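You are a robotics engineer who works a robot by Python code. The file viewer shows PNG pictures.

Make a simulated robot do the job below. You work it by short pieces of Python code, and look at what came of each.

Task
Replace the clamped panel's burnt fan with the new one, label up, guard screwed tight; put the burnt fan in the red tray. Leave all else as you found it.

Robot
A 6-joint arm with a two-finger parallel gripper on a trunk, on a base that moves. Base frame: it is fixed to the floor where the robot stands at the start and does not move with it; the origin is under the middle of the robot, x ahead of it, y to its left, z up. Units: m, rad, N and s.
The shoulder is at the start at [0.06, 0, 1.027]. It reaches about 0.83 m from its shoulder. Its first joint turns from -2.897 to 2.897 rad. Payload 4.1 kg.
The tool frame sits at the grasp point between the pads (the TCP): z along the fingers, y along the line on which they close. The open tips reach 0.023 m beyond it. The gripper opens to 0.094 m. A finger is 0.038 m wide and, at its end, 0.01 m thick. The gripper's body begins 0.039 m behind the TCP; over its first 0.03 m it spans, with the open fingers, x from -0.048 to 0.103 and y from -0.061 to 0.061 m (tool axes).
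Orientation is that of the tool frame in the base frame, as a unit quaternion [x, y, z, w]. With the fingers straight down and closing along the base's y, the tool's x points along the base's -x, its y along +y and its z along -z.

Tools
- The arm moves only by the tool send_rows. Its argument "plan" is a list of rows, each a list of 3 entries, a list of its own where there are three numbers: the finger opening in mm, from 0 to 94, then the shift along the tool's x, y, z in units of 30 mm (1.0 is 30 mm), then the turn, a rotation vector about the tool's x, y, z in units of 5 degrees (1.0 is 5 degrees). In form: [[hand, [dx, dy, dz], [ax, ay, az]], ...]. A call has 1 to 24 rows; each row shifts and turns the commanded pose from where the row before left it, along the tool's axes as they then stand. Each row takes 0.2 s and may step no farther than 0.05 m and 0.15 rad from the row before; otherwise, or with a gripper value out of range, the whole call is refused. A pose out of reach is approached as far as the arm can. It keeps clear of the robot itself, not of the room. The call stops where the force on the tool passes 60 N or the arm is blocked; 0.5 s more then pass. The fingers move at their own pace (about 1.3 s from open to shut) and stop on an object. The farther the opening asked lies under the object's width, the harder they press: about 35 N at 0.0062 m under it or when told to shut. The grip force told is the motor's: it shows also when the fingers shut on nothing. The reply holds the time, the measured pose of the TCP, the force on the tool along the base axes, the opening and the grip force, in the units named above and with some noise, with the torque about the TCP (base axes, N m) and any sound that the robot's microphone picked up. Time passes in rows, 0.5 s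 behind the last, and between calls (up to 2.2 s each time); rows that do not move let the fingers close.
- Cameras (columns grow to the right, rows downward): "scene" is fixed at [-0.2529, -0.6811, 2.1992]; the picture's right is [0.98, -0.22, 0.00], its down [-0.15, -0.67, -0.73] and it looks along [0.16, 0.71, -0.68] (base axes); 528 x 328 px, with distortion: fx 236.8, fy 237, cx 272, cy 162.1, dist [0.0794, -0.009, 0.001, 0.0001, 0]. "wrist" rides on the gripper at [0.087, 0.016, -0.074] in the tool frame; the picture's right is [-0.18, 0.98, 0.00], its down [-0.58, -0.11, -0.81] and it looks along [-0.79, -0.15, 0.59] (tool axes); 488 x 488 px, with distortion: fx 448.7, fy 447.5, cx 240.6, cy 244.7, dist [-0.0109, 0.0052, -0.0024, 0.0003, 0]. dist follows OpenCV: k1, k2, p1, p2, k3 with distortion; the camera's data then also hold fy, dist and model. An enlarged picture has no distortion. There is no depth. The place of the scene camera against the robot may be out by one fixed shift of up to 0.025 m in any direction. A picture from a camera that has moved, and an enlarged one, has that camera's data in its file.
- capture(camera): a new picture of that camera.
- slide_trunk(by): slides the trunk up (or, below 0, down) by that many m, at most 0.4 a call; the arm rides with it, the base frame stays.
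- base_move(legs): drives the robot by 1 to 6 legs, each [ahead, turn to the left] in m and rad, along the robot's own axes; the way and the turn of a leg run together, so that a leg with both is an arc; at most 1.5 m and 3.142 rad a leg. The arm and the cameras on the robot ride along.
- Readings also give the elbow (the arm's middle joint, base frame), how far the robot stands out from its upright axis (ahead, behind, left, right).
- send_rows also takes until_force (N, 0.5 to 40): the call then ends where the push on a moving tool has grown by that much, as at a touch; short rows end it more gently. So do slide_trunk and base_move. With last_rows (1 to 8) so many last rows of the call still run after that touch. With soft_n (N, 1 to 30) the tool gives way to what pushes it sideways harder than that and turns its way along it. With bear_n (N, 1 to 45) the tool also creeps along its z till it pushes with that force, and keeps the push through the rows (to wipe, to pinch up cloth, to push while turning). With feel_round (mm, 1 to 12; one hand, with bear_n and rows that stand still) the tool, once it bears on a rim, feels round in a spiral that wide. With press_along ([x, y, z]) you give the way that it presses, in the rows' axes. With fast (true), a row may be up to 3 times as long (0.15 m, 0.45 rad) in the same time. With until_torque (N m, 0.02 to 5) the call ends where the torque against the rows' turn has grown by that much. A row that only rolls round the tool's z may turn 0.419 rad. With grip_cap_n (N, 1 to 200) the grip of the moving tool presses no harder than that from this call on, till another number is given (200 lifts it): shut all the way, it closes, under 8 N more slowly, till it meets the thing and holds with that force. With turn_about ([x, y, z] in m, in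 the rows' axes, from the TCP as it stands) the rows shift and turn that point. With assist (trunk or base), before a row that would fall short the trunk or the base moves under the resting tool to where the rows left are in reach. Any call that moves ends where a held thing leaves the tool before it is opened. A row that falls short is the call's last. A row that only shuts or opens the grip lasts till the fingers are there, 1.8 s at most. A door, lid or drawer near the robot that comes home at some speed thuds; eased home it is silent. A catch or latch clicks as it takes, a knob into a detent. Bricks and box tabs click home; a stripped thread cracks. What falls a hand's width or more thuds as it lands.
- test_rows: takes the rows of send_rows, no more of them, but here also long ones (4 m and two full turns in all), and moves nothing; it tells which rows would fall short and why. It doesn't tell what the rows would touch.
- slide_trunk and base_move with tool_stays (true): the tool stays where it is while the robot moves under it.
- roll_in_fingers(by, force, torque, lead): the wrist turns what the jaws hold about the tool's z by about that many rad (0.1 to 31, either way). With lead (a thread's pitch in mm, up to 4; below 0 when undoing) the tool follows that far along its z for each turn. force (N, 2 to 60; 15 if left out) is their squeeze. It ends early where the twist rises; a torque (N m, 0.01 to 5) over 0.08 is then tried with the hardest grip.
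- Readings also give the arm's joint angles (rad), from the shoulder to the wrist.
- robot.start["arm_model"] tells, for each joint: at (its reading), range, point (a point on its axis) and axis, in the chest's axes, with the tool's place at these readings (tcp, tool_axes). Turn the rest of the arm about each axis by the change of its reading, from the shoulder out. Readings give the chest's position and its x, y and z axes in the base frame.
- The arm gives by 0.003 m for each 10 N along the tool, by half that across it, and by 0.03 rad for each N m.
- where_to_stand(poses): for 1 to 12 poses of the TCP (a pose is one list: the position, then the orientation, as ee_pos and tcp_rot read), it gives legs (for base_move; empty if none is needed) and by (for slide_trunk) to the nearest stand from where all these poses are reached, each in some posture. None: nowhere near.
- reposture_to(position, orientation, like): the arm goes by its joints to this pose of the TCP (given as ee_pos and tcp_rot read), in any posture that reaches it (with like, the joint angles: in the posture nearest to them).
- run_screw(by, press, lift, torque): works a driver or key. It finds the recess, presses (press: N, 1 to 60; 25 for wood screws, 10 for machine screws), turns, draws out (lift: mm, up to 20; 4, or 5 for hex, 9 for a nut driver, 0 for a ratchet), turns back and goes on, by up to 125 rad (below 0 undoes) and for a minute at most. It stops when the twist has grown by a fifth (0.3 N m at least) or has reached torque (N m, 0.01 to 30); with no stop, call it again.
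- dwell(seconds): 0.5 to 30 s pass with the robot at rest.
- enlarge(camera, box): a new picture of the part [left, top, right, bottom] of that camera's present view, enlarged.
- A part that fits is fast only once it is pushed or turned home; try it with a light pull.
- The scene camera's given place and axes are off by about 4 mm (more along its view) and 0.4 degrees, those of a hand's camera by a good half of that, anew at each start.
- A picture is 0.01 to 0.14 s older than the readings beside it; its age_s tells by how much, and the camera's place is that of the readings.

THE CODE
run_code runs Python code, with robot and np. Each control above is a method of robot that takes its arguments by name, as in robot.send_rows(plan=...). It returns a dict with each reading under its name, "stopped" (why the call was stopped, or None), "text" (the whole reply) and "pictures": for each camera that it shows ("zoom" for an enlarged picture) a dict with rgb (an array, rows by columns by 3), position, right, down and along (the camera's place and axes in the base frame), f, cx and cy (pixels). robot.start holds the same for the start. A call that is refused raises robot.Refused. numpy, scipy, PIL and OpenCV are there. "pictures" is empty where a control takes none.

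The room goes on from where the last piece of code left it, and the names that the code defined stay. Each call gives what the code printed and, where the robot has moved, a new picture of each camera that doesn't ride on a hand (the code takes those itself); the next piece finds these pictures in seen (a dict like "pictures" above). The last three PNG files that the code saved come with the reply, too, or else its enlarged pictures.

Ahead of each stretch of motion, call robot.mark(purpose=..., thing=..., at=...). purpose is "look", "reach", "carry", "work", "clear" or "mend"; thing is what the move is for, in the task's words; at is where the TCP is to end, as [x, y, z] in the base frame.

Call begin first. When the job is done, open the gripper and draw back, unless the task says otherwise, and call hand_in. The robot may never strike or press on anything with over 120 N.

Request:
begin()

```text
The code runs in /workdir/runs/start0.
clock: 0.0
ee_pos: [0.3528, -0.23, 1.0031]
tcp_rot: [0.0, 1.0, 0.0, 0.0]
force: [-0.6, 0.2, -0.4]
moment: [0.01, -0.01, -0.02]
grip_width: 0.0939
gripper_force: 0.1
joint angles: [0.663, 0.108, 0.0, 2.039, 0.0, 0.993, -0.663]
elbow: [0.1156, -0.0468, 1.3351]
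trunk travel left (down, up): [-0.457, 0.133]
robot x, y, heading: [-0.0002, 0.0001, 0.002]
stands out: [0.408, 0.255, 0.275, 0.29]
chest position: [-0.0005, 0.0001, 1.0277]
chest axes: [[1.0, 0.0, 0.0], [0.0, 1.0, 0.0], [0.0, 0.0, 1.0]]
at 0 s; pictures: scene
```

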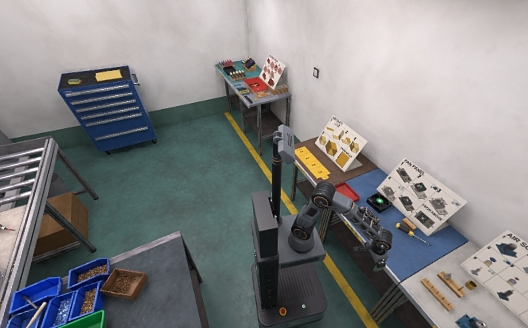

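```python
from PIL import Image
import json
print(robot.start.keys())
print(robot.start['text'])
print(robot.start['arm_model'])
r=robot.enlarge(camera='scene', box=[320,150,470,290])
print(r['text'])
Image.fromarray(r['pictures']['zoom']['rgb']).save('a.png')
r=robot.capture(camera='wrist')
print({k:v for k,v in r['pictures']['wrist'].items() if k!='rgb'})
Image.fromarray(r['pictures']['wrist']['rgb']).save('b.png')
```

```text
dict_keys(['stopped', 'text', 'clock', 'ee_pos', 'tcp_rot', 'force', 'moment', 'grip_width', 'gripper_force', 'joint angles', 'elbow', 'trunk travel left (down, up)', 'robot x, y, heading', 'stands out', 'chest position', 'chest axes', 'pictures', 'arm_model'])
clock: 0.0
ee_pos: [0.3528, -0.23, 1.0031]
tcp_rot: [0.0, 1.0, 0.0, 0.0]
force: [-0.6, 0.2, -0.4]
moment: [0.01, -0.01, -0.02]
grip_width: 0.0939
gripper_force: 0.1
joint angles: [0.663, 0.108, 0.0, 2.039, 0.0, 0.993, -0.663]
elbow: [0.1156, -0.0468, 1.3351]
trunk travel left (down, up): [-0.457, 0.133]
robot x, y, heading: [-0.0002, 0.0001, 0.002]
stands out: [0.408, 0.255, 0.275, 0.29]
chest position: [-0.0005, 0.0001, 1.0277]
chest axes: [[1.0, 0.0, 0.0], [0.0, 1.0, 0.0], [0.0, 0.0, 1.0]]
{'at': [0.66375, 0.10908, 0.0, 2.03854, 0.0, 0.99397, -0.66357], 'range': [[-2.86234, 2.86234], [-1.46608, 2.05949], [0.0, 0.0], [0.03491, 2.56563], [-2.86234, 2.86234], [-2.00713, 2.00713], [-3.00197, 3.00197]], 'point': [[0.06, 0.0, -0.1608], [0.06, 0.0, 0.0001], [0.068, -0.0063, 0.0932], [0.1152, -0.0431, 0.3064], [0.2019, -0.111, 0.278], [0.3531, -0.2292, 0.1531], [0.3531, -0.2292, 0.0831]], 'axis': [[0.0, 0.0, -1.0], [0.616, 0.7877, 0.0], [0.0, 0.0, 0.0], [0.616, 0.7877, 0.0], [0.6602, -0.5163, -0.5454], [0.616, 0.7877, 0.0], [0.0, 0.0, -1.0]], 'slides': [False, False, False, False, False, False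, False], 'tcp': [0.3531, -0.2292, -0.0239], 'tool_axes': [[-1.0, 0.0, 0.0], [0.0, 1.0, 0.0], [0.0, 0.0, -1.0]]}
2.40 times; it has an f, cx and cy of its own
{'position': array([ 0.2666, -0.213 ,  1.0761]), 'right': array([1.832e-01, 9.831e-01, 3.000e-04]), 'down': array([ 0.5819, -0.1088,  0.806 ]), 'along': array([ 0.7923, -0.1475, -0.592 ]), 'f': 448.7, 'cx': 240.6, 'cy': 244.7, 'fy': 447.5, 'dist': array([-0.0109,  0.0052, -0.0024,  0.0003,  0.    ]), 'model': 'radial', 'age_s': 0.026}
at 0 s; pictures: a.png, b.png
```

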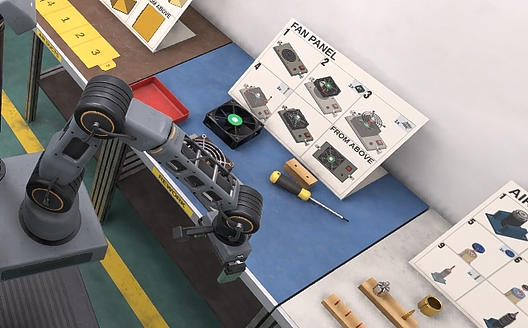

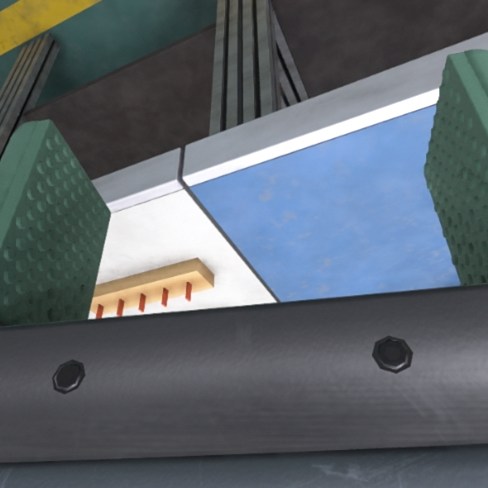

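```python
def zoom(box,cam='scene',name=None,scale=2):
    r=robot.enlarge(camera=cam, box=box)
    p=r['pictures']['zoom']
    if name:
        im=Image.fromarray(p['rgb']); im=im.resize((im.width*scale,im.height*scale),Image.LANCZOS); im.save(name)
    return p
z1=zoom([375,155,425,205],name='a.png')
z2=zoom([405,180,470,240],name='b.png')
z3=zoom([355,185,435,250],name='c.png')
for z in (z1,z2,z3): print({k:v for k,v in z.items() if k!='rgb'},z['rgb'].shape)
```

```text
{'position': array([-0.2529, -0.6811,  2.1992]), 'right': array([ 0.9764, -0.2159,  0.    ]), 'down': array([-0.1472, -0.6656, -0.7317]), 'along': array([ 0.158 ,  0.7144, -0.6816]), 'f': 1582.3, 'cx': -570.8, 'cy': 46.9, 'age_s': 0.089} (328, 528, 3)
{'position': array([-0.2529, -0.6811,  2.1992]), 'right': array([ 0.9764, -0.2159,  0.    ]), 'down': array([-0.1472, -0.6656, -0.7317]), 'along': array([ 0.158 ,  0.7144, -0.6816]), 'f': 1330.0, 'cx': -629.2, 'cy': -95.1, 'age_s': 0.089} (328, 528, 3)
{'position': array([-0.2529, -0.6811,  2.1992]), 'right': array([ 0.9764, -0.2159,  0.    ]), 'down': array([-0.1472, -0.6656, -0.7317]), 'along': array([ 0.158 ,  0.7144, -0.6816]), 'f': 1215.0, 'cx': -349.1, 'cy': -113.2, 'age_s': 0.089} (328, 528, 3)
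at 0 s; pictures: a.png, b.png, c.png
```

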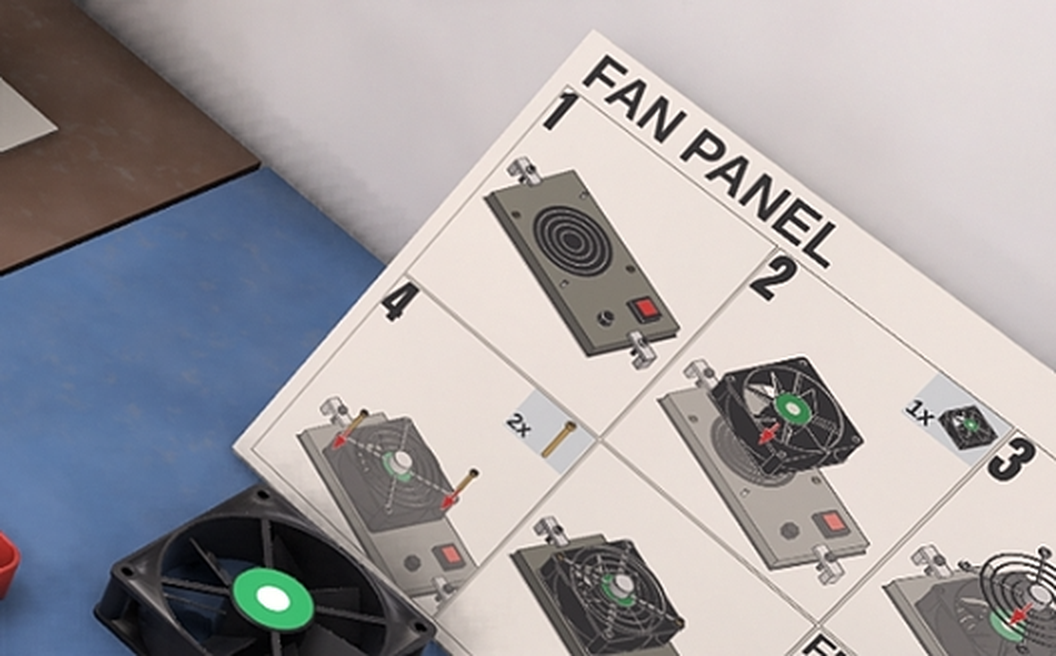

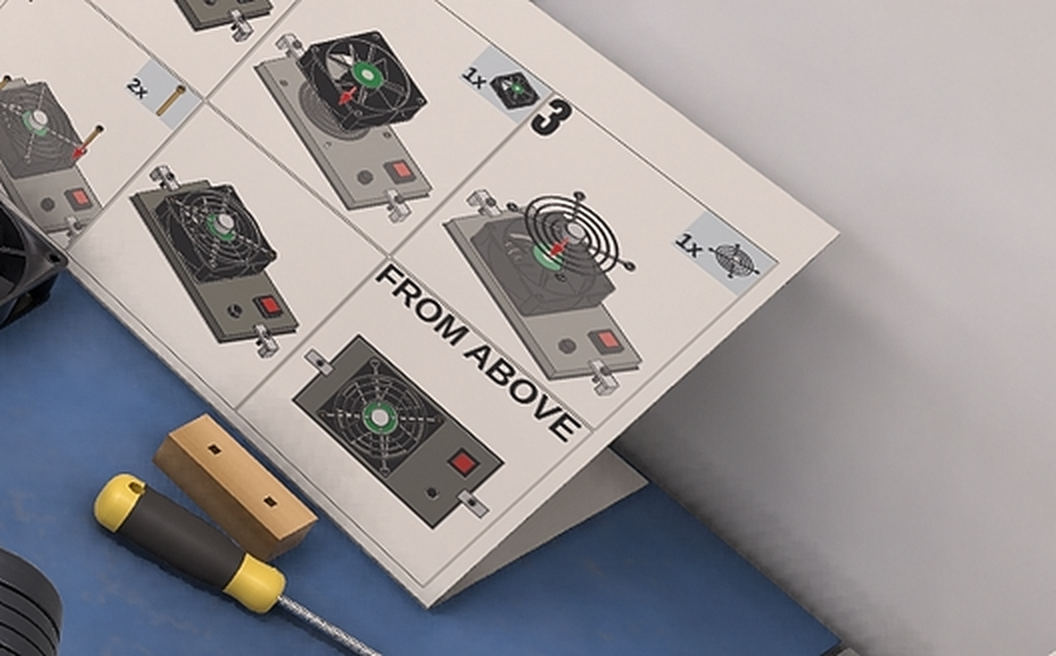

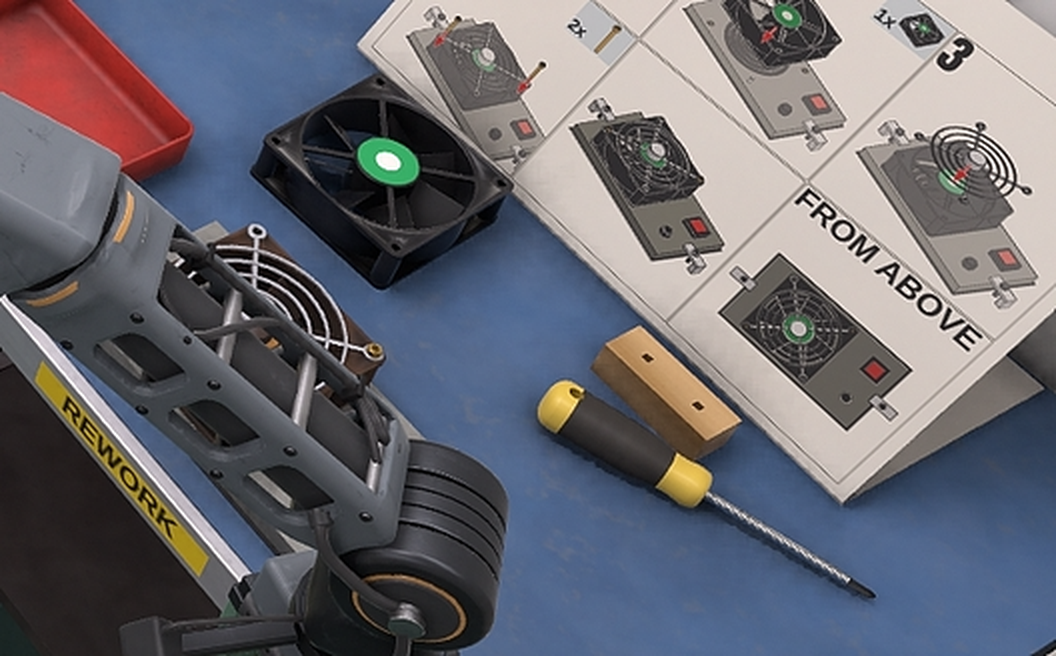

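```python
import cv2
from scipy.spatial.transform import Rotation as Rot
np.set_printoptions(precision=4,suppress=True)
def camR(p):
    M=np.array([p['right'],p['down'],p['along']]).T
    u,s,vt=np.linalg.svd(M); return u@vt
def ray(p,u,v):
    fx=p['f']; fy=p.get('fy',fx)
    if 'dist' in p:
        K=np.array([[fx,0,p['cx']],[0,fy,p['cy']],[0,0,1.]])
        x,y=cv2.undistortPoints(np.array([[[u,v]]],float),K,np.array(p['dist']))[0,0]
    else: x,y=(u-p['cx'])/fx,(v-p['cy'])/fy
    d=camR(p)@np.array([x,y,1.]); return np.array(p['position']),d/np.linalg.norm(d)
def onz(p,u,v,z):
    o,d=ray(p,u,v); return o+d*(z-o[2])/d[2]
def proj(p,X):
    X=np.atleast_2d(X).astype(float); c=(X-np.array(p['position']))@camR(p)
    fx=p['f']; fy=p.get('fy',fx)
    K=np.array([[fx,0,p['cx']],[0,fy,p['cy']],[0,0,1.]])
    return cv2.projectPoints(c,np.zeros(3),np.zeros(3),K,np.array(p.get('dist',np.zeros(5)),float))[0][:,0]
def tri(rays):
    A=np.zeros((3,3));b=np.zeros(3)
    for o,d in rays:
        M=np.eye(3)-np.outer(d,d);A+=M;b+=M@o
    X=np.linalg.solve(A,b)
    return X,[float(np.linalg.norm(np.cross(X-o,d))) for o,d in rays]
def save(p,name,scale=2):
    im=Image.fromarray(p['rgb']); im.resize((int(im.width*scale),int(im.height*scale)),Image.LANCZOS).save(name)
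w0=robot.capture(camera='wrist')['pictures']['wrist']
save(w0,'a.png')
z4=zoom([385,255,465,315],name='b.png')
z5=zoom([325,170,405,230],name='c.png')
```

```text
at 0 s; pictures: a.png, b.png, c.png
```

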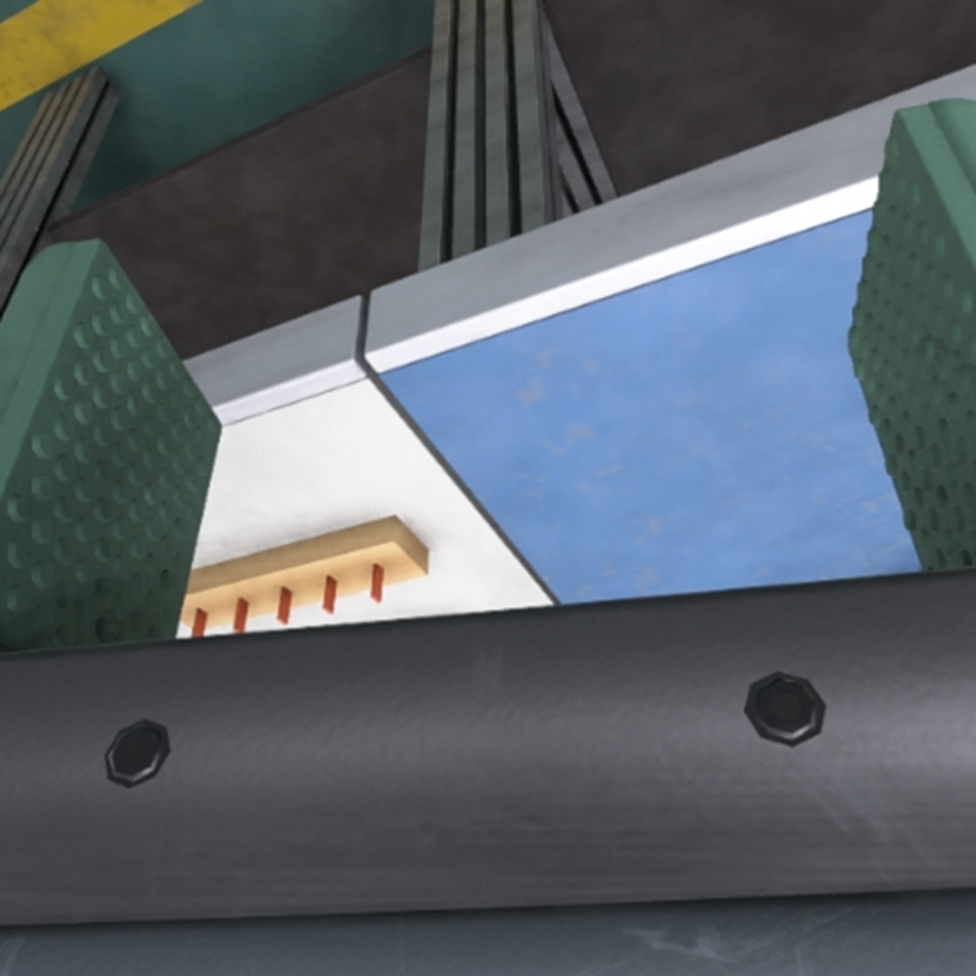

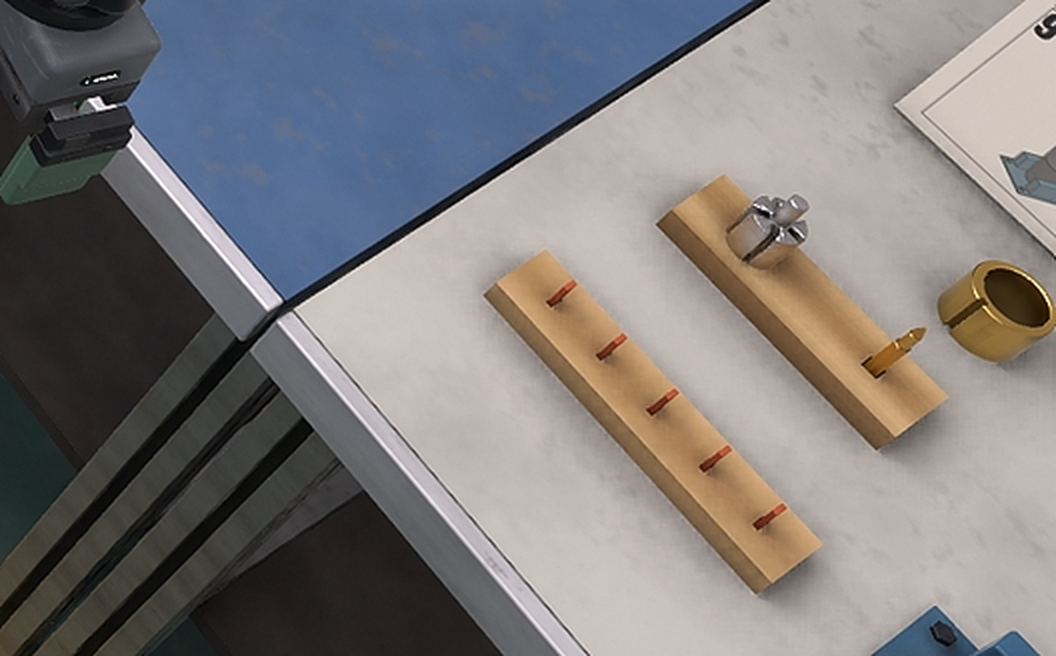

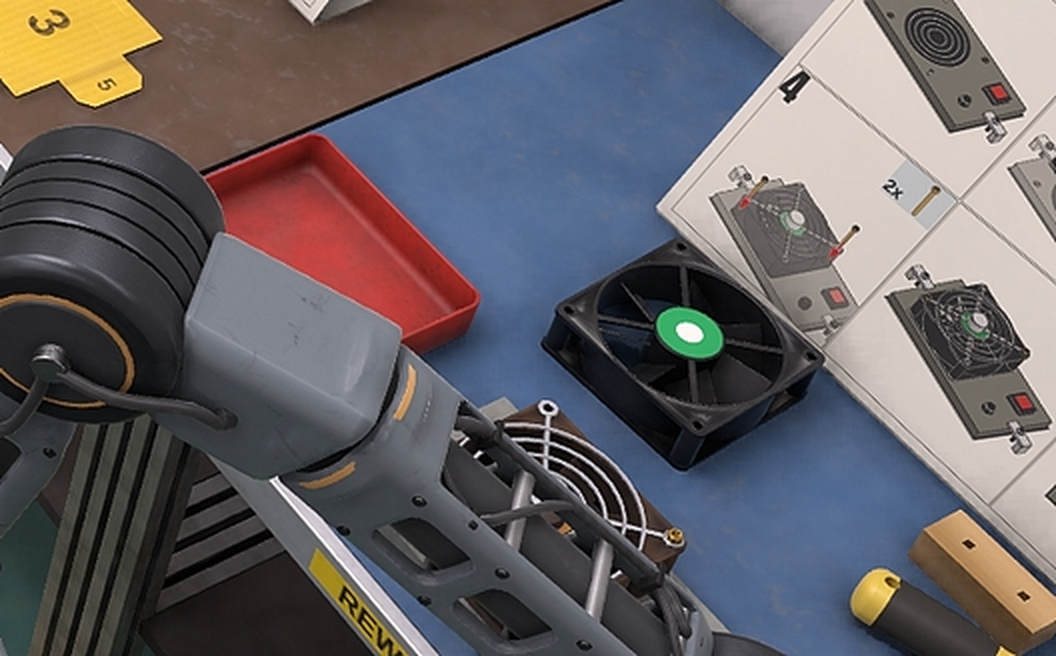

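```python
def h(u): return (u+0.5)/2-0.5
def r2(p,u,v): return ray(p,h(u),h(v))
def on2(p,u,v,z): return onz(p,h(u),h(v),z)
print(tri([r2(w0,368,377),r2(z4,293,310)]))
print(tri([r2(w0,395,516),r2(z4,484,294)]))
print(tri([r2(w0,427,573),r2(z4,547,250)]))
print(tri([r2(w0,393,539),r2(z4,498,283)]))
for zt in [0.78]:
    pass
```

```text
(array([ 0.5481, -0.3129,  0.8033]), [0.00630755528513315, 0.006307555285133125])
(array([ 0.6466, -0.3274,  0.8074]), [0.004451701359312228, 0.004451701359312296])
(array([ 0.6834, -0.3185,  0.8212]), [0.0037423839375597223, 0.003742383937559771])
(array([ 0.6479, -0.3279,  0.8212]), [0.004557242664739695, 0.0045572426647397185])
at 0 s; pictures: none, as the robot has not moved
```

```python
ZT=0.805
print('newfan top corners',[on2(z5,u,v,ZT+0.03) for u,v in [(680,238),(824,358),(700,432),(556,308)]])
print('newfan bottom',on2(z5,688,468,ZT),on2(z5,542,345,ZT))
print('tray rim',[on2(z5,u,v,ZT+0.025) for u,v in [(318,133),(480,298),(205,175)]])
print('guard eyes',[on2(z5,u,v,ZT+0.045) for u,v in [(548,408),(675,538)]])
print('block holes',[on2(z3,u,v,ZT+0.03) for u,v in [(648,357),(698,405)]])
print('block top',[on2(z3,u,v,ZT+0.03) for u,v in [(640,326),(741,422),(707,440),(607,344)]], on2(z3,592,367,ZT))
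print('driver',[on2(z3,u,v,ZT+z) for u,v,z in [(545,397,.015),(708,495,.013),(876,597,.003)]])
print('sheet bottom',[on2(z3,u,v,ZT) for u,v in [(358,45),(842,503)]])
o,d=r2(z1,594,30);print([o+d*(z-o[2])/d[2] for z in (0.95,1.0,1.05)])
o,d=r2(z2,839,234);print([o+d*(z-o[2])/d[2] for z in (0.95,1.0,1.05)])
print('front edge',on2(z3,20,305,ZT),on2(z3,250,570,ZT),on2(z4,283,303,ZT))
```

```text
newfan top corners [array([0.7593, 0.2678, 0.835 ]), array([0.7967, 0.1564, 0.835 ]), array([0.6871, 0.1213, 0.835 ]), array([0.6477, 0.2313, 0.835 ])]
newfan bottom [0.6854 0.1154 0.805 ] [0.643  0.2249 0.805 ]
tray rim [array([0.565 , 0.4132, 0.83  ]), array([0.606 , 0.2531, 0.83  ]), array([0.4715, 0.3937, 0.83  ])]
guard eyes [array([0.5933, 0.1496, 0.85  ]), array([0.6205, 0.0457, 0.85  ])]
block holes [array([0.8029, 0.0115, 0.835 ]), array([ 0.8123, -0.0275,  0.835 ])]
block top [array([0.8124, 0.034 , 0.835 ]), array([ 0.8314, -0.0445,  0.835 ]), array([ 0.8019, -0.0514,  0.835 ]), array([0.7827, 0.0262, 0.835 ])] [0.7849 0.0279 0.805 ]
driver [array([0.7302, 0.0066, 0.82  ]), array([ 0.7909, -0.0785,  0.818 ]), array([ 0.8555, -0.1584,  0.808 ])]
sheet bottom [array([0.7806, 0.3171, 0.805 ]), array([ 0.8804, -0.0963,  0.805 ])]
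[array([1.0517, 0.4609, 0.95  ]), array([0.9995, 0.4152, 1.    ]), array([0.9472, 0.3695, 1.05  ])]
[array([1.1623, 0.0047, 0.95  ]), array([ 1.1057, -0.0228,  1.    ]), array([ 1.049 , -0.0502,  1.05  ])]
front edge [0.4334 0.156  0.805 ] [ 0.4895 -0.0573  0.805 ] [ 0.5506 -0.3054  0.805 ]
at 0 s; pictures: none, as the robot has not moved
```

```python
from scipy.spatial.transform import Slerp
from scipy.interpolate import CubicSpline, PchipInterpolator
R0=Rot.from_quat([0,1,0,0])
def ori(yaw=0,pitch=0,roll=0):
    # yaw: heading of the tool's -x; pitch>0 swings the fingers toward that heading
    return Rot.from_euler('z',yaw,degrees=True)*Rot.from_euler('y',-pitch,degrees=True)*Rot.from_euler('x',roll,degrees=True)*R0
S={'p':np.array(robot.start['ee_pos'],float),'R':Rot.from_quat(robot.start['tcp_rot']),'hand':94,'last':robot.start}
def rows_for(poses,hands):
    p,R=S['p'].copy(),S['R']; rows=[]
    for (q,Q),hd in zip(poses,hands):
        rows.append([float(hd),(R.inv().apply(q-p)/0.03).tolist(),((R.inv()*Q).as_rotvec()/np.radians(5)).tolist()])
        p,R=np.array(q),Q
    return rows
def path(wps,step=0.035,rstep=0.11,nmin=2):
    P=[S['p']]+[np.array(w[0],float) for w in wps]; Q=[S['R']]+[w[1] for w in wps]
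    L=[max(np.linalg.norm(P[i+1]-P[i])/step,(Q[i].inv()*Q[i+1]).magnitude()/rstep,1e-3) for i in range(len(wps))]
    t=np.r_[0,np.cumsum(L)]; f=PchipInterpolator(t,np.array(P)); sl=Slerp(t,Rot.concatenate(Q))
    n=max(nmin,int(np.ceil(t[-1]))+1)
    while True:
        w=np.ones(n)
        if n>=3: w[0]=w[-1]=0.45
        if n>=6: w[0]=w[-1]=0.35; w[1]=w[-2]=0.75
        s=np.minimum(np.cumsum(w)/w.sum()*t[-1],t[-1])
        poses=[(f(x),sl(x)) for x in s]
        rr=rows_for(poses,[0]*n)
        if max(np.linalg.norm(r[1])*0.03 for r in rr)<0.049 and max(np.linalg.norm(r[2])*np.radians(5) for r in rr)<0.147: return poses
        n+=1
def show(r):
    print('t',r.get('clock'),'stop',r['stopped'],'pos',r['ee_pos'],'cmd',S['p'],'rot err',np.degrees((Rot.from_quat(r['tcp_rot'])*S['R'].inv()).as_rotvec()).round(2),'F',r['force'],'M',r['moment'],'w',r['grip_width'],'gf',r['gripper_force'],'q',r['joint angles'])
    for l in r['text'].split('\n'):
        if l.split(':')[0] not in ('clock','ee_pos','tcp_rot','force','moment','grip_width','gripper_force','joint angles','elbow','trunk travel left (down, up)','robot x, y, heading','stands out','chest position','chest axes'): print('   >',l)
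def sync(r):
    S['p']=np.array(r['ee_pos'],float); S['R']=Rot.from_quat(r['tcp_rot']); S['last']=r
def run(poses,hand=None,quiet=False,**kw):
    if hand is None: hand=S['hand']
    hands=list(hand) if np.ndim(hand) else [hand]*len(poses)
    for i in range(0,len(poses),24):
        ps=poses[i:i+24]; hs=hands[i:i+24]
        r=robot.send_rows(plan=rows_for(ps,hs),**kw)
        S['p'],S['R']=np.array(ps[-1][0]),ps[-1][1]; S['hand']=hs[-1]; S['last']=r
        if not quiet or r['stopped']: show(r)
        if r['stopped']: sync(r); break
    return r
def go(wps,hand=None,step=0.035,rstep=0.11,nmin=2,**kw): return run(path(wps,step,rstep,nmin),hand,**kw)
def test(wps):
    r=robot.test_rows(plan=rows_for([(np.array(p,float),R) for p,R in wps],[S['hand']]*len(wps))); print(r['text']); return r
PICS={}
def wrist(key,name=None,scale=2):
    r=robot.capture(camera='wrist'); p=r['pictures']['wrist']; p['tcp']=np.array(S['last']['ee_pos']); p['rot']=np.array(S['last']['tcp_rot']); p['cmd']=(S['p'].copy(),S['R']); PICS[key]=p
    if name: save(p,name,scale)
    return p
test([([0.42,0.05,1.0],ori(5)),([0.52,0.17,0.99],ori(-52)),([0.745,-0.01,0.83],ori(-52.8))])
robot.mark(purpose='look',thing='clamped panel and its screws, on the way to the screwdriver',at=[0.43,0.05,0.98])
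r=go([([0.43,0.05,0.98],ori(10))])
print(r['pictures'].keys())
w1=wrist('w1','a.png')
z6=zoom([345,190,405,245],name='b.png')
```

```text
would fall short: row 3 (row 3: the arm is stretched; short by 0.047 m and 0.0 rad; no clear posture reaches the last pose from here; it does with the base 0.1 m ahead and 0.0 to the left; it does with the tool turned by [-0.07, -0.524, 0.0] rad about the base axes; with assist the robot looks for a place from which the rows are in reach)
t 2.5 stop None pos [0.4295, 0.0487, 0.98] cmd [0.43 0.05 0.98] rot err [ 0.    0.   -0.13] F [0.0, -0.4, 0.2] M [0.02, 0.04, 0.01] w 0.0939 gf 0.1 q [-0.134, 0.15, 0.0, 2.063, 0.0, 0.929, -0.038]
   > joints allow a turn about the tool's z of: [2.967, -2.967]
dict_keys([])
at 3 s; pictures: scene, a.png, b.png
```

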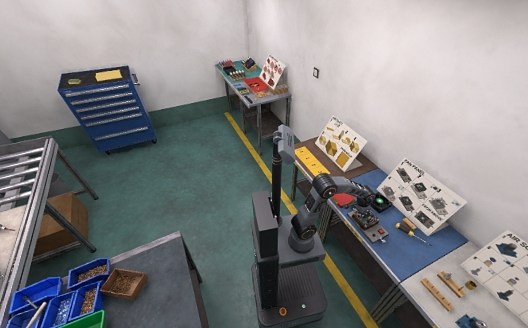

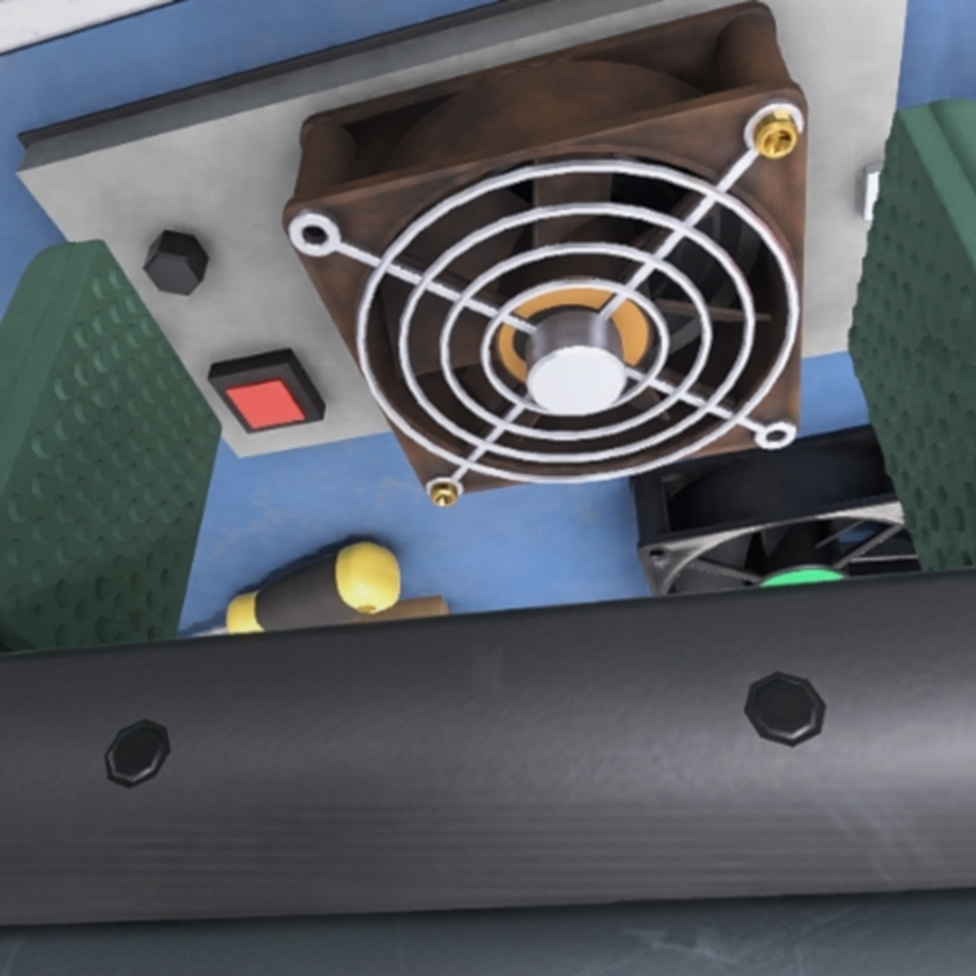

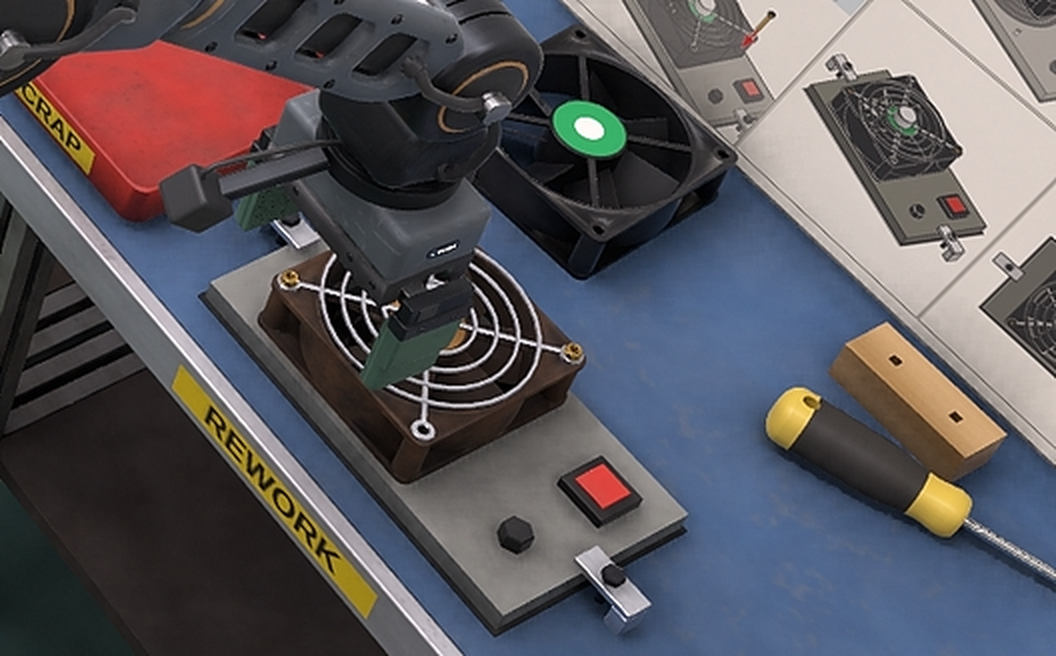

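```python
def wz(key,box,name=None,scale=2):
    p=robot.enlarge(camera='wrist',box=[int(b) for b in box])['pictures']['zoom']; p['tcp']=np.array(S['last']['ee_pos']); p['rot']=np.array(S['last']['tcp_rot']); p['cmd']=(S['p'].copy(),S['R']); PICS[key]=p
    if name: save(p,name,scale)
    return p
a=wz('w1A',[348,27,428,107],'a.png')
b=wz('w1G',[135,20,415,300],'b.png')
c=wz('w1H',[230,110,370,250],'c.png')
for p in (w1,a,b,c): print({k:v for k,v in p.items() if k not in('rgb','cmd')})
```

```text
{'position': array([0.342 , 0.0511, 1.0554]), 'right': array([ 0.0143,  0.9999, -0.0013]), 'down': array([ 0.5921, -0.0075,  0.8058]), 'along': array([ 0.8057, -0.0123, -0.5922]), 'f': 448.7, 'cx': 240.6, 'cy': 244.7, 'fy': 447.5, 'dist': array([-0.0109,  0.0052, -0.0024,  0.0003,  0.    ]), 'model': 'radial', 'age_s': 0.031, 'tcp': array([0.4295, 0.0487, 0.98  ]), 'rot': array([-0.086,  0.996,  0.   ,  0.   ])}
{'position': array([0.342 , 0.0511, 1.0554]), 'right': array([ 0.0143,  0.9999, -0.0013]), 'down': array([ 0.5921, -0.0075,  0.8058]), 'along': array([ 0.8057, -0.0123, -0.5922]), 'f': 2731.3, 'cx': -653.4, 'cy': 1327.3, 'age_s': 0.031, 'tcp': array([0.4295, 0.0487, 0.98  ]), 'rot': array([-0.086,  0.996,  0.   ,  0.   ])}
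{'position': array([0.342 , 0.0511, 1.0554]), 'right': array([ 0.0143,  0.9999, -0.0013]), 'down': array([ 0.5921, -0.0075,  0.8058]), 'along': array([ 0.8057, -0.0123, -0.5922]), 'f': 779.7, 'cx': 183.9, 'cy': 391.0, 'age_s': 0.031, 'tcp': array([0.4295, 0.0487, 0.98  ]), 'rot': array([-0.086,  0.996,  0.   ,  0.   ])}
{'position': array([0.342 , 0.0511, 1.0554]), 'right': array([ 0.0143,  0.9999, -0.0013]), 'down': array([ 0.5921, -0.0075,  0.8058]), 'along': array([ 0.8057, -0.0123, -0.5922]), 'f': 1560.7, 'cx': 37.1, 'cy': 469.2, 'age_s': 0.031, 'tcp': array([0.4295, 0.0487, 0.98  ]), 'rot': array([-0.086,  0.996,  0.   ,  0.   ])}
at 3 s; pictures: a.png, b.png, c.png
```

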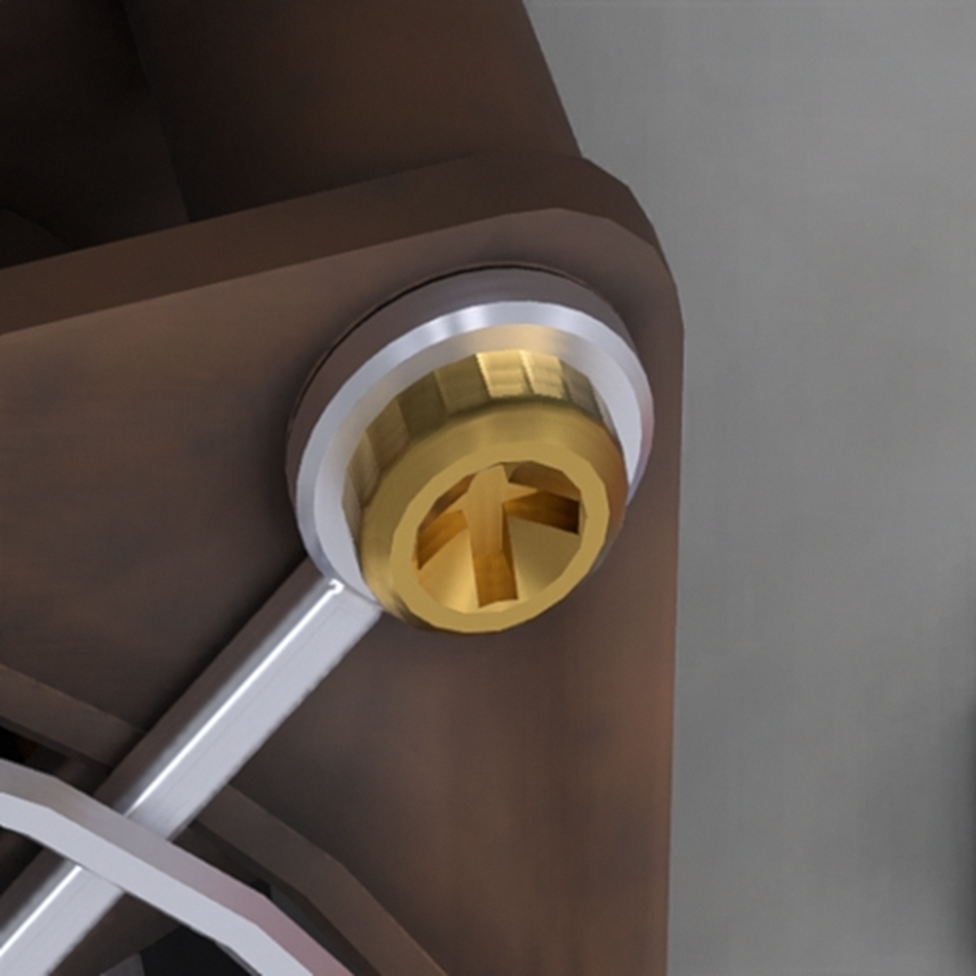

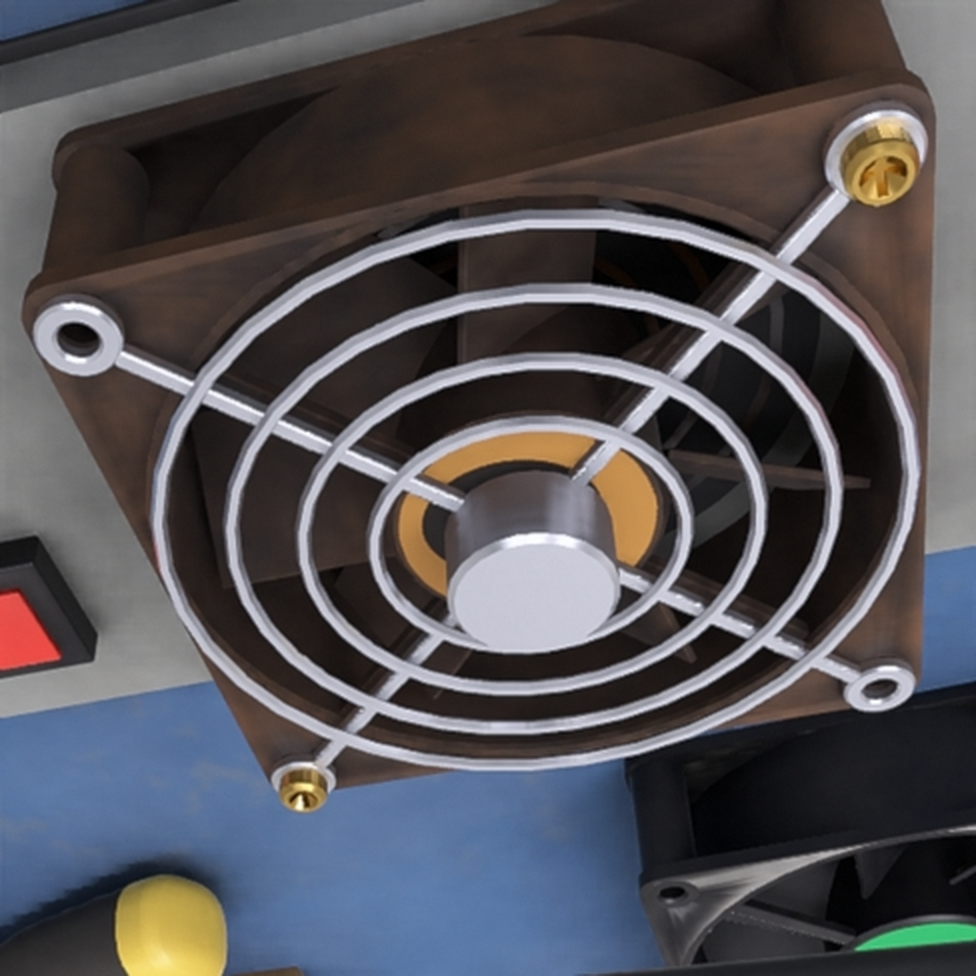

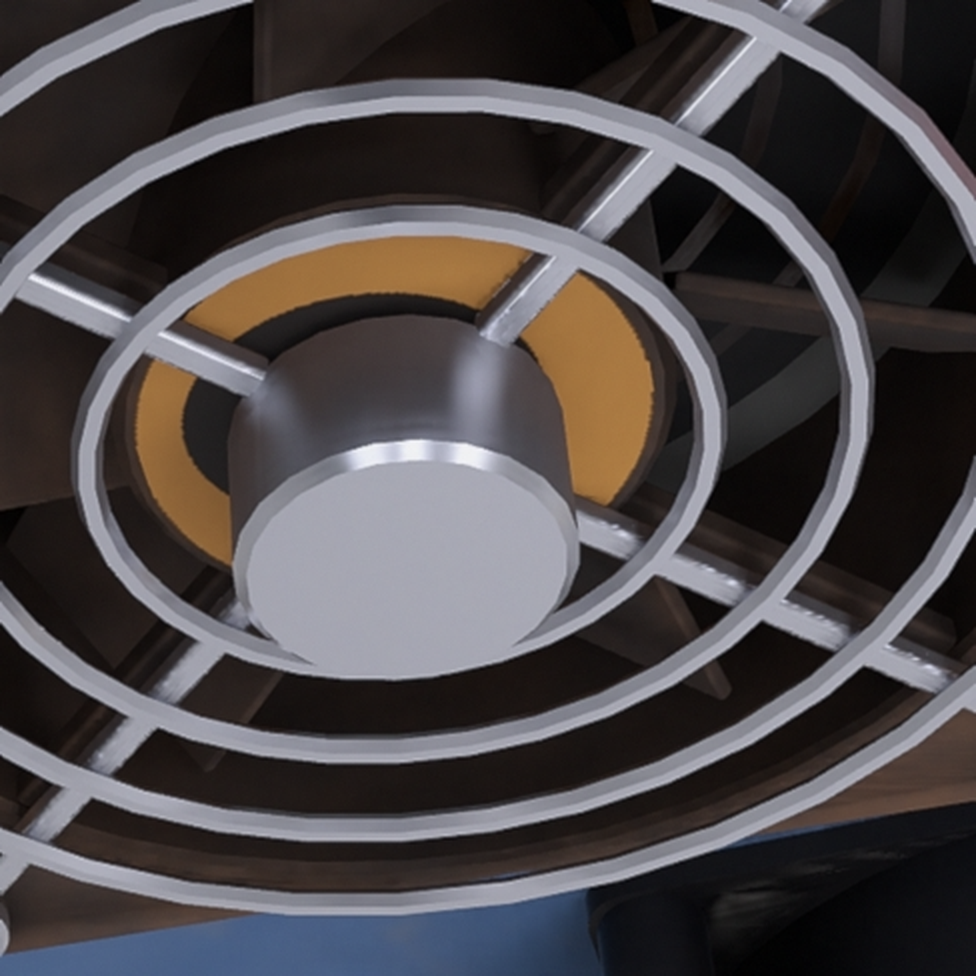

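```python
G=PICS['w1G']
pts={}
for n,(a,b) in {'A':((883,178),(291,276)),'B':((304,797),(574,350)),'C':((77,339),(422,430)),'D':((880,688),None),'K':((532,598),None)}.items():
    if b: pts[n],e=tri([r2(G,*a),r2(z6,*b)]); print(n,pts[n],e)
pts['D'],e=tri([r2(G,880,688),r2(z5,548,408)]);print(pts['D'],e)
SC=robot.start['pictures']['scene']
def wzat(key,X,half=40,name=None):
    p=robot.capture(camera='wrist')['pictures']['wrist']; u,v=proj(p,X)[0]
    u=int(np.clip(round(u),half,488-half)); v=int(np.clip(round(v),half,488-half))
    return wz(key,[u-half,v-half,u+half,v+half],name)
def szat(key,X,hw=44,name=None,scale=2):
    u,v=proj(SC,X)[0]; hh=int(round(hw*328/528)); u=int(round(u)); v=int(round(v))
    v=min(v,328-hh)
    p=zoom([u-hw,v-hh,u+hw,v+hh],name=name,scale=scale); PICS[key]=p; p['tcp']=np.array(S['last']['ee_pos']); p['rot']=np.array(S['last']['tcp_rot']); return p
def montage(keys,name,cols=2):
    ims=[PICS[k]['rgb'] for k in keys]; H=max(i.shape[0] for i in ims); W=max(i.shape[1] for i in ims)
    M=np.zeros((H*((len(ims)+cols-1)//cols),W*cols,3),np.uint8)
    for i,im in enumerate(ims): M[(i//cols)*H:(i//cols)*H+im.shape[0],(i%cols)*W:(i%cols)*W+im.shape[1]]=im
    Image.fromarray(M).save(name)
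for n in 'ABCD': wzat('w1'+n,pts[n])
montage(['w1'+n for n in 'ABCD'],'a.png')
for n in 'ABC': p=szat('s1'+n,pts[n],hw=8); print(p['f'])
szat('s1blk',[0.807,-0.008,0.835],hw=12)
montage(['s1A','s1B','s1C','s1blk'],'b.png')
szat('s1drv',[0.79,-0.075,0.82],hw=24,name='c.png')
```

```text
A [0.4983 0.1363 0.8249] [0.007329641904276465, 0.0073296419042763565]
B [0.6082 0.0355 0.8666] [0.003208396235421658, 0.003208396235421595]
C [0.497  0.0066 0.8673] [0.007751167991511635, 0.007751167991511768]
[0.5984 0.1552 0.8424] [0.0008042322219556359, 0.0008042322219556254]
3859.6
3859.6
3859.6
at 3 s; pictures: a.png, b.png, c.png
```

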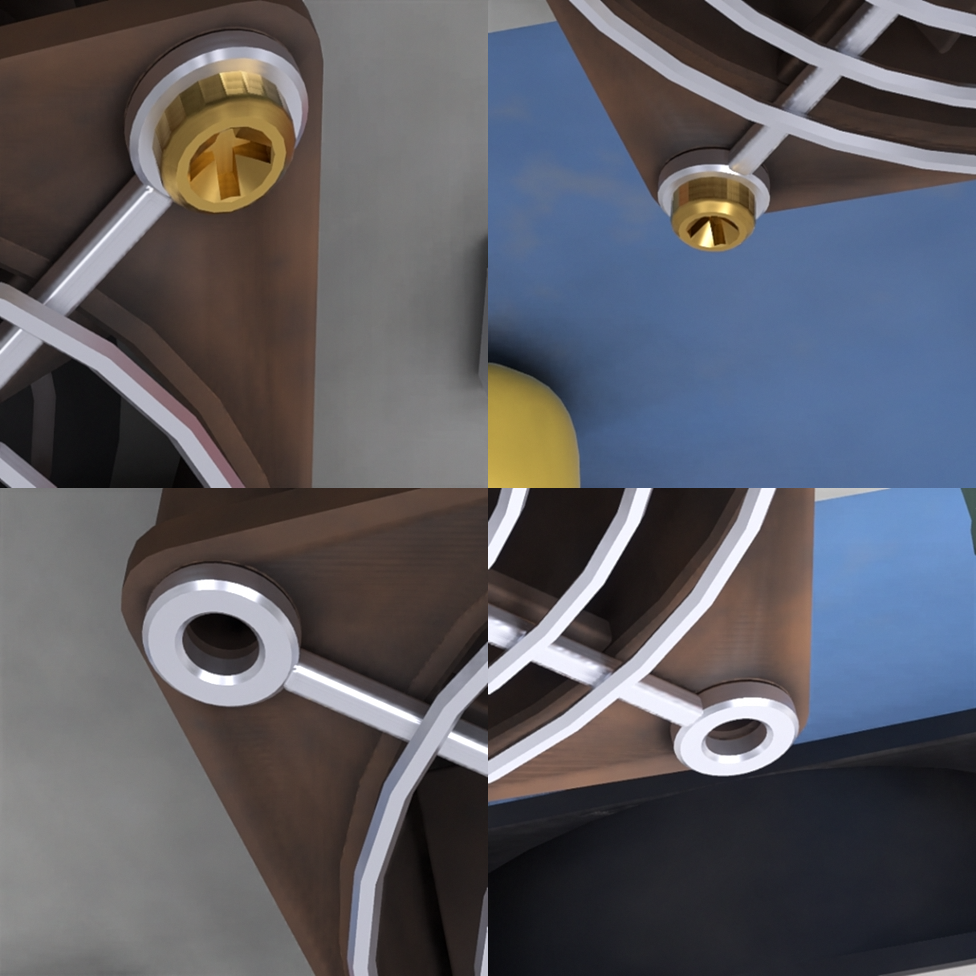

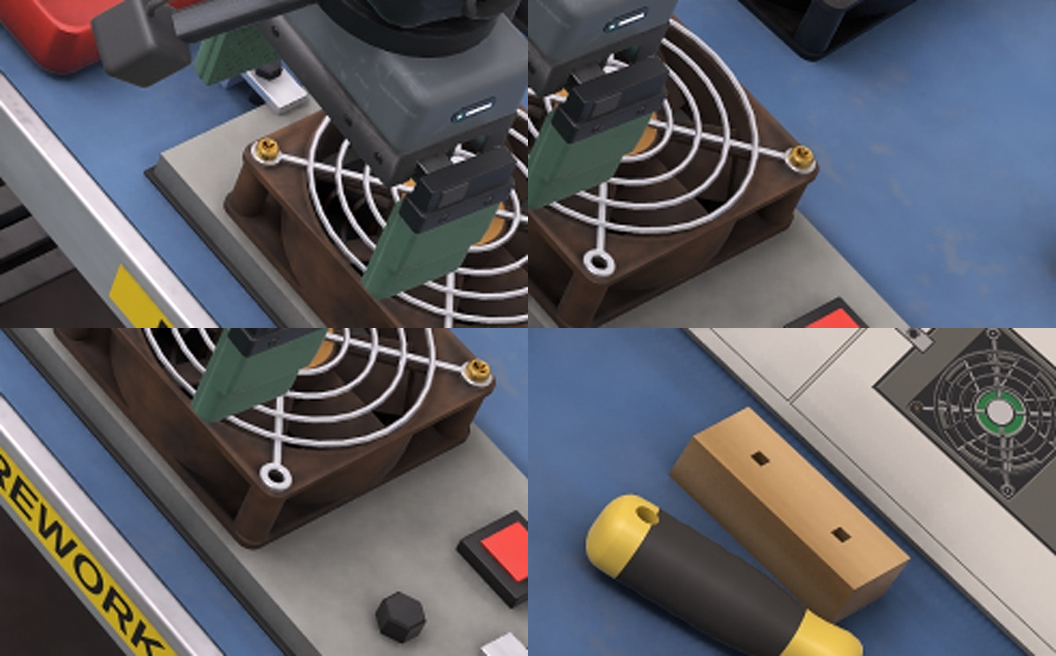

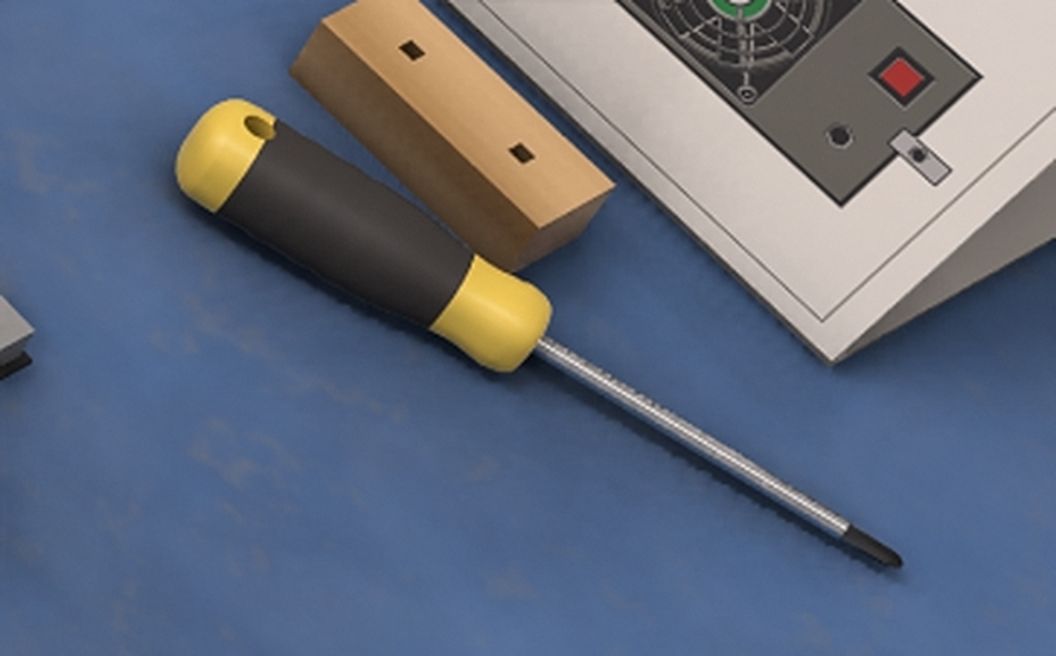

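```python
z7=zoom([235,180,435,328],name='a.png')
print(S['last']['text'])
def q(R): return R.as_quat().tolist()
r=robot.where_to_stand(poses=[[0.745,-0.02,0.83]+q(ori(-53)),[0.80,-0.04,0.86]+q(ori(14)),[0.80,-0.04,0.93]+q(ori(14)),[0.47,0.11,1.05]+q(ori(0)),[0.47,0.11,0.88]+q(ori(0)),[0.52,0.31,0.86]+q(ori(14)),[0.72,0.19,0.86]+q(ori(14))])
print(r['text'])
z8=szat('s1fan',[0.722,0.194,0.835],hw=16,name='b.png')
im=PICS['s1fan']['rgb'].astype(float)/255
Image.fromarray((im**0.5*255).astype(np.uint8)).resize((1584,984),Image.LANCZOS).save('b.png')
```

```text
clock: 2.5
ee_pos: [0.4295, 0.0487, 0.98]
tcp_rot: [-0.086, 0.996, 0.0, 0.0]
force: [0.0, -0.4, 0.2]
moment: [0.02, 0.04, 0.01]
grip_width: 0.0939
gripper_force: 0.1
joint angles: [-0.134, 0.15, 0.0, 2.063, 0.0, 0.929, -0.038]
elbow: [0.1397, 0.0114, 1.332]
joints allow a turn about the tool's z of: [2.967, -2.967]
trunk travel left (down, up): [-0.457, 0.133]
robot x, y, heading: [-0.0002, 0.0001, 0.002]
stands out: [0.481, 0.255, 0.275, 0.268]
chest position: [-0.0005, 0.0001, 1.0277]
chest axes: [[1.0, 0.0, 0.0], [0.0, 1.0, 0.0], [0.0, 0.0, 1.0]]
legs: [[0.0, -0.464], [0.3354, 0.0], [0.0, 0.464]]
by: -0.1
at 3 s; pictures: scene, a.png, b.png
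```

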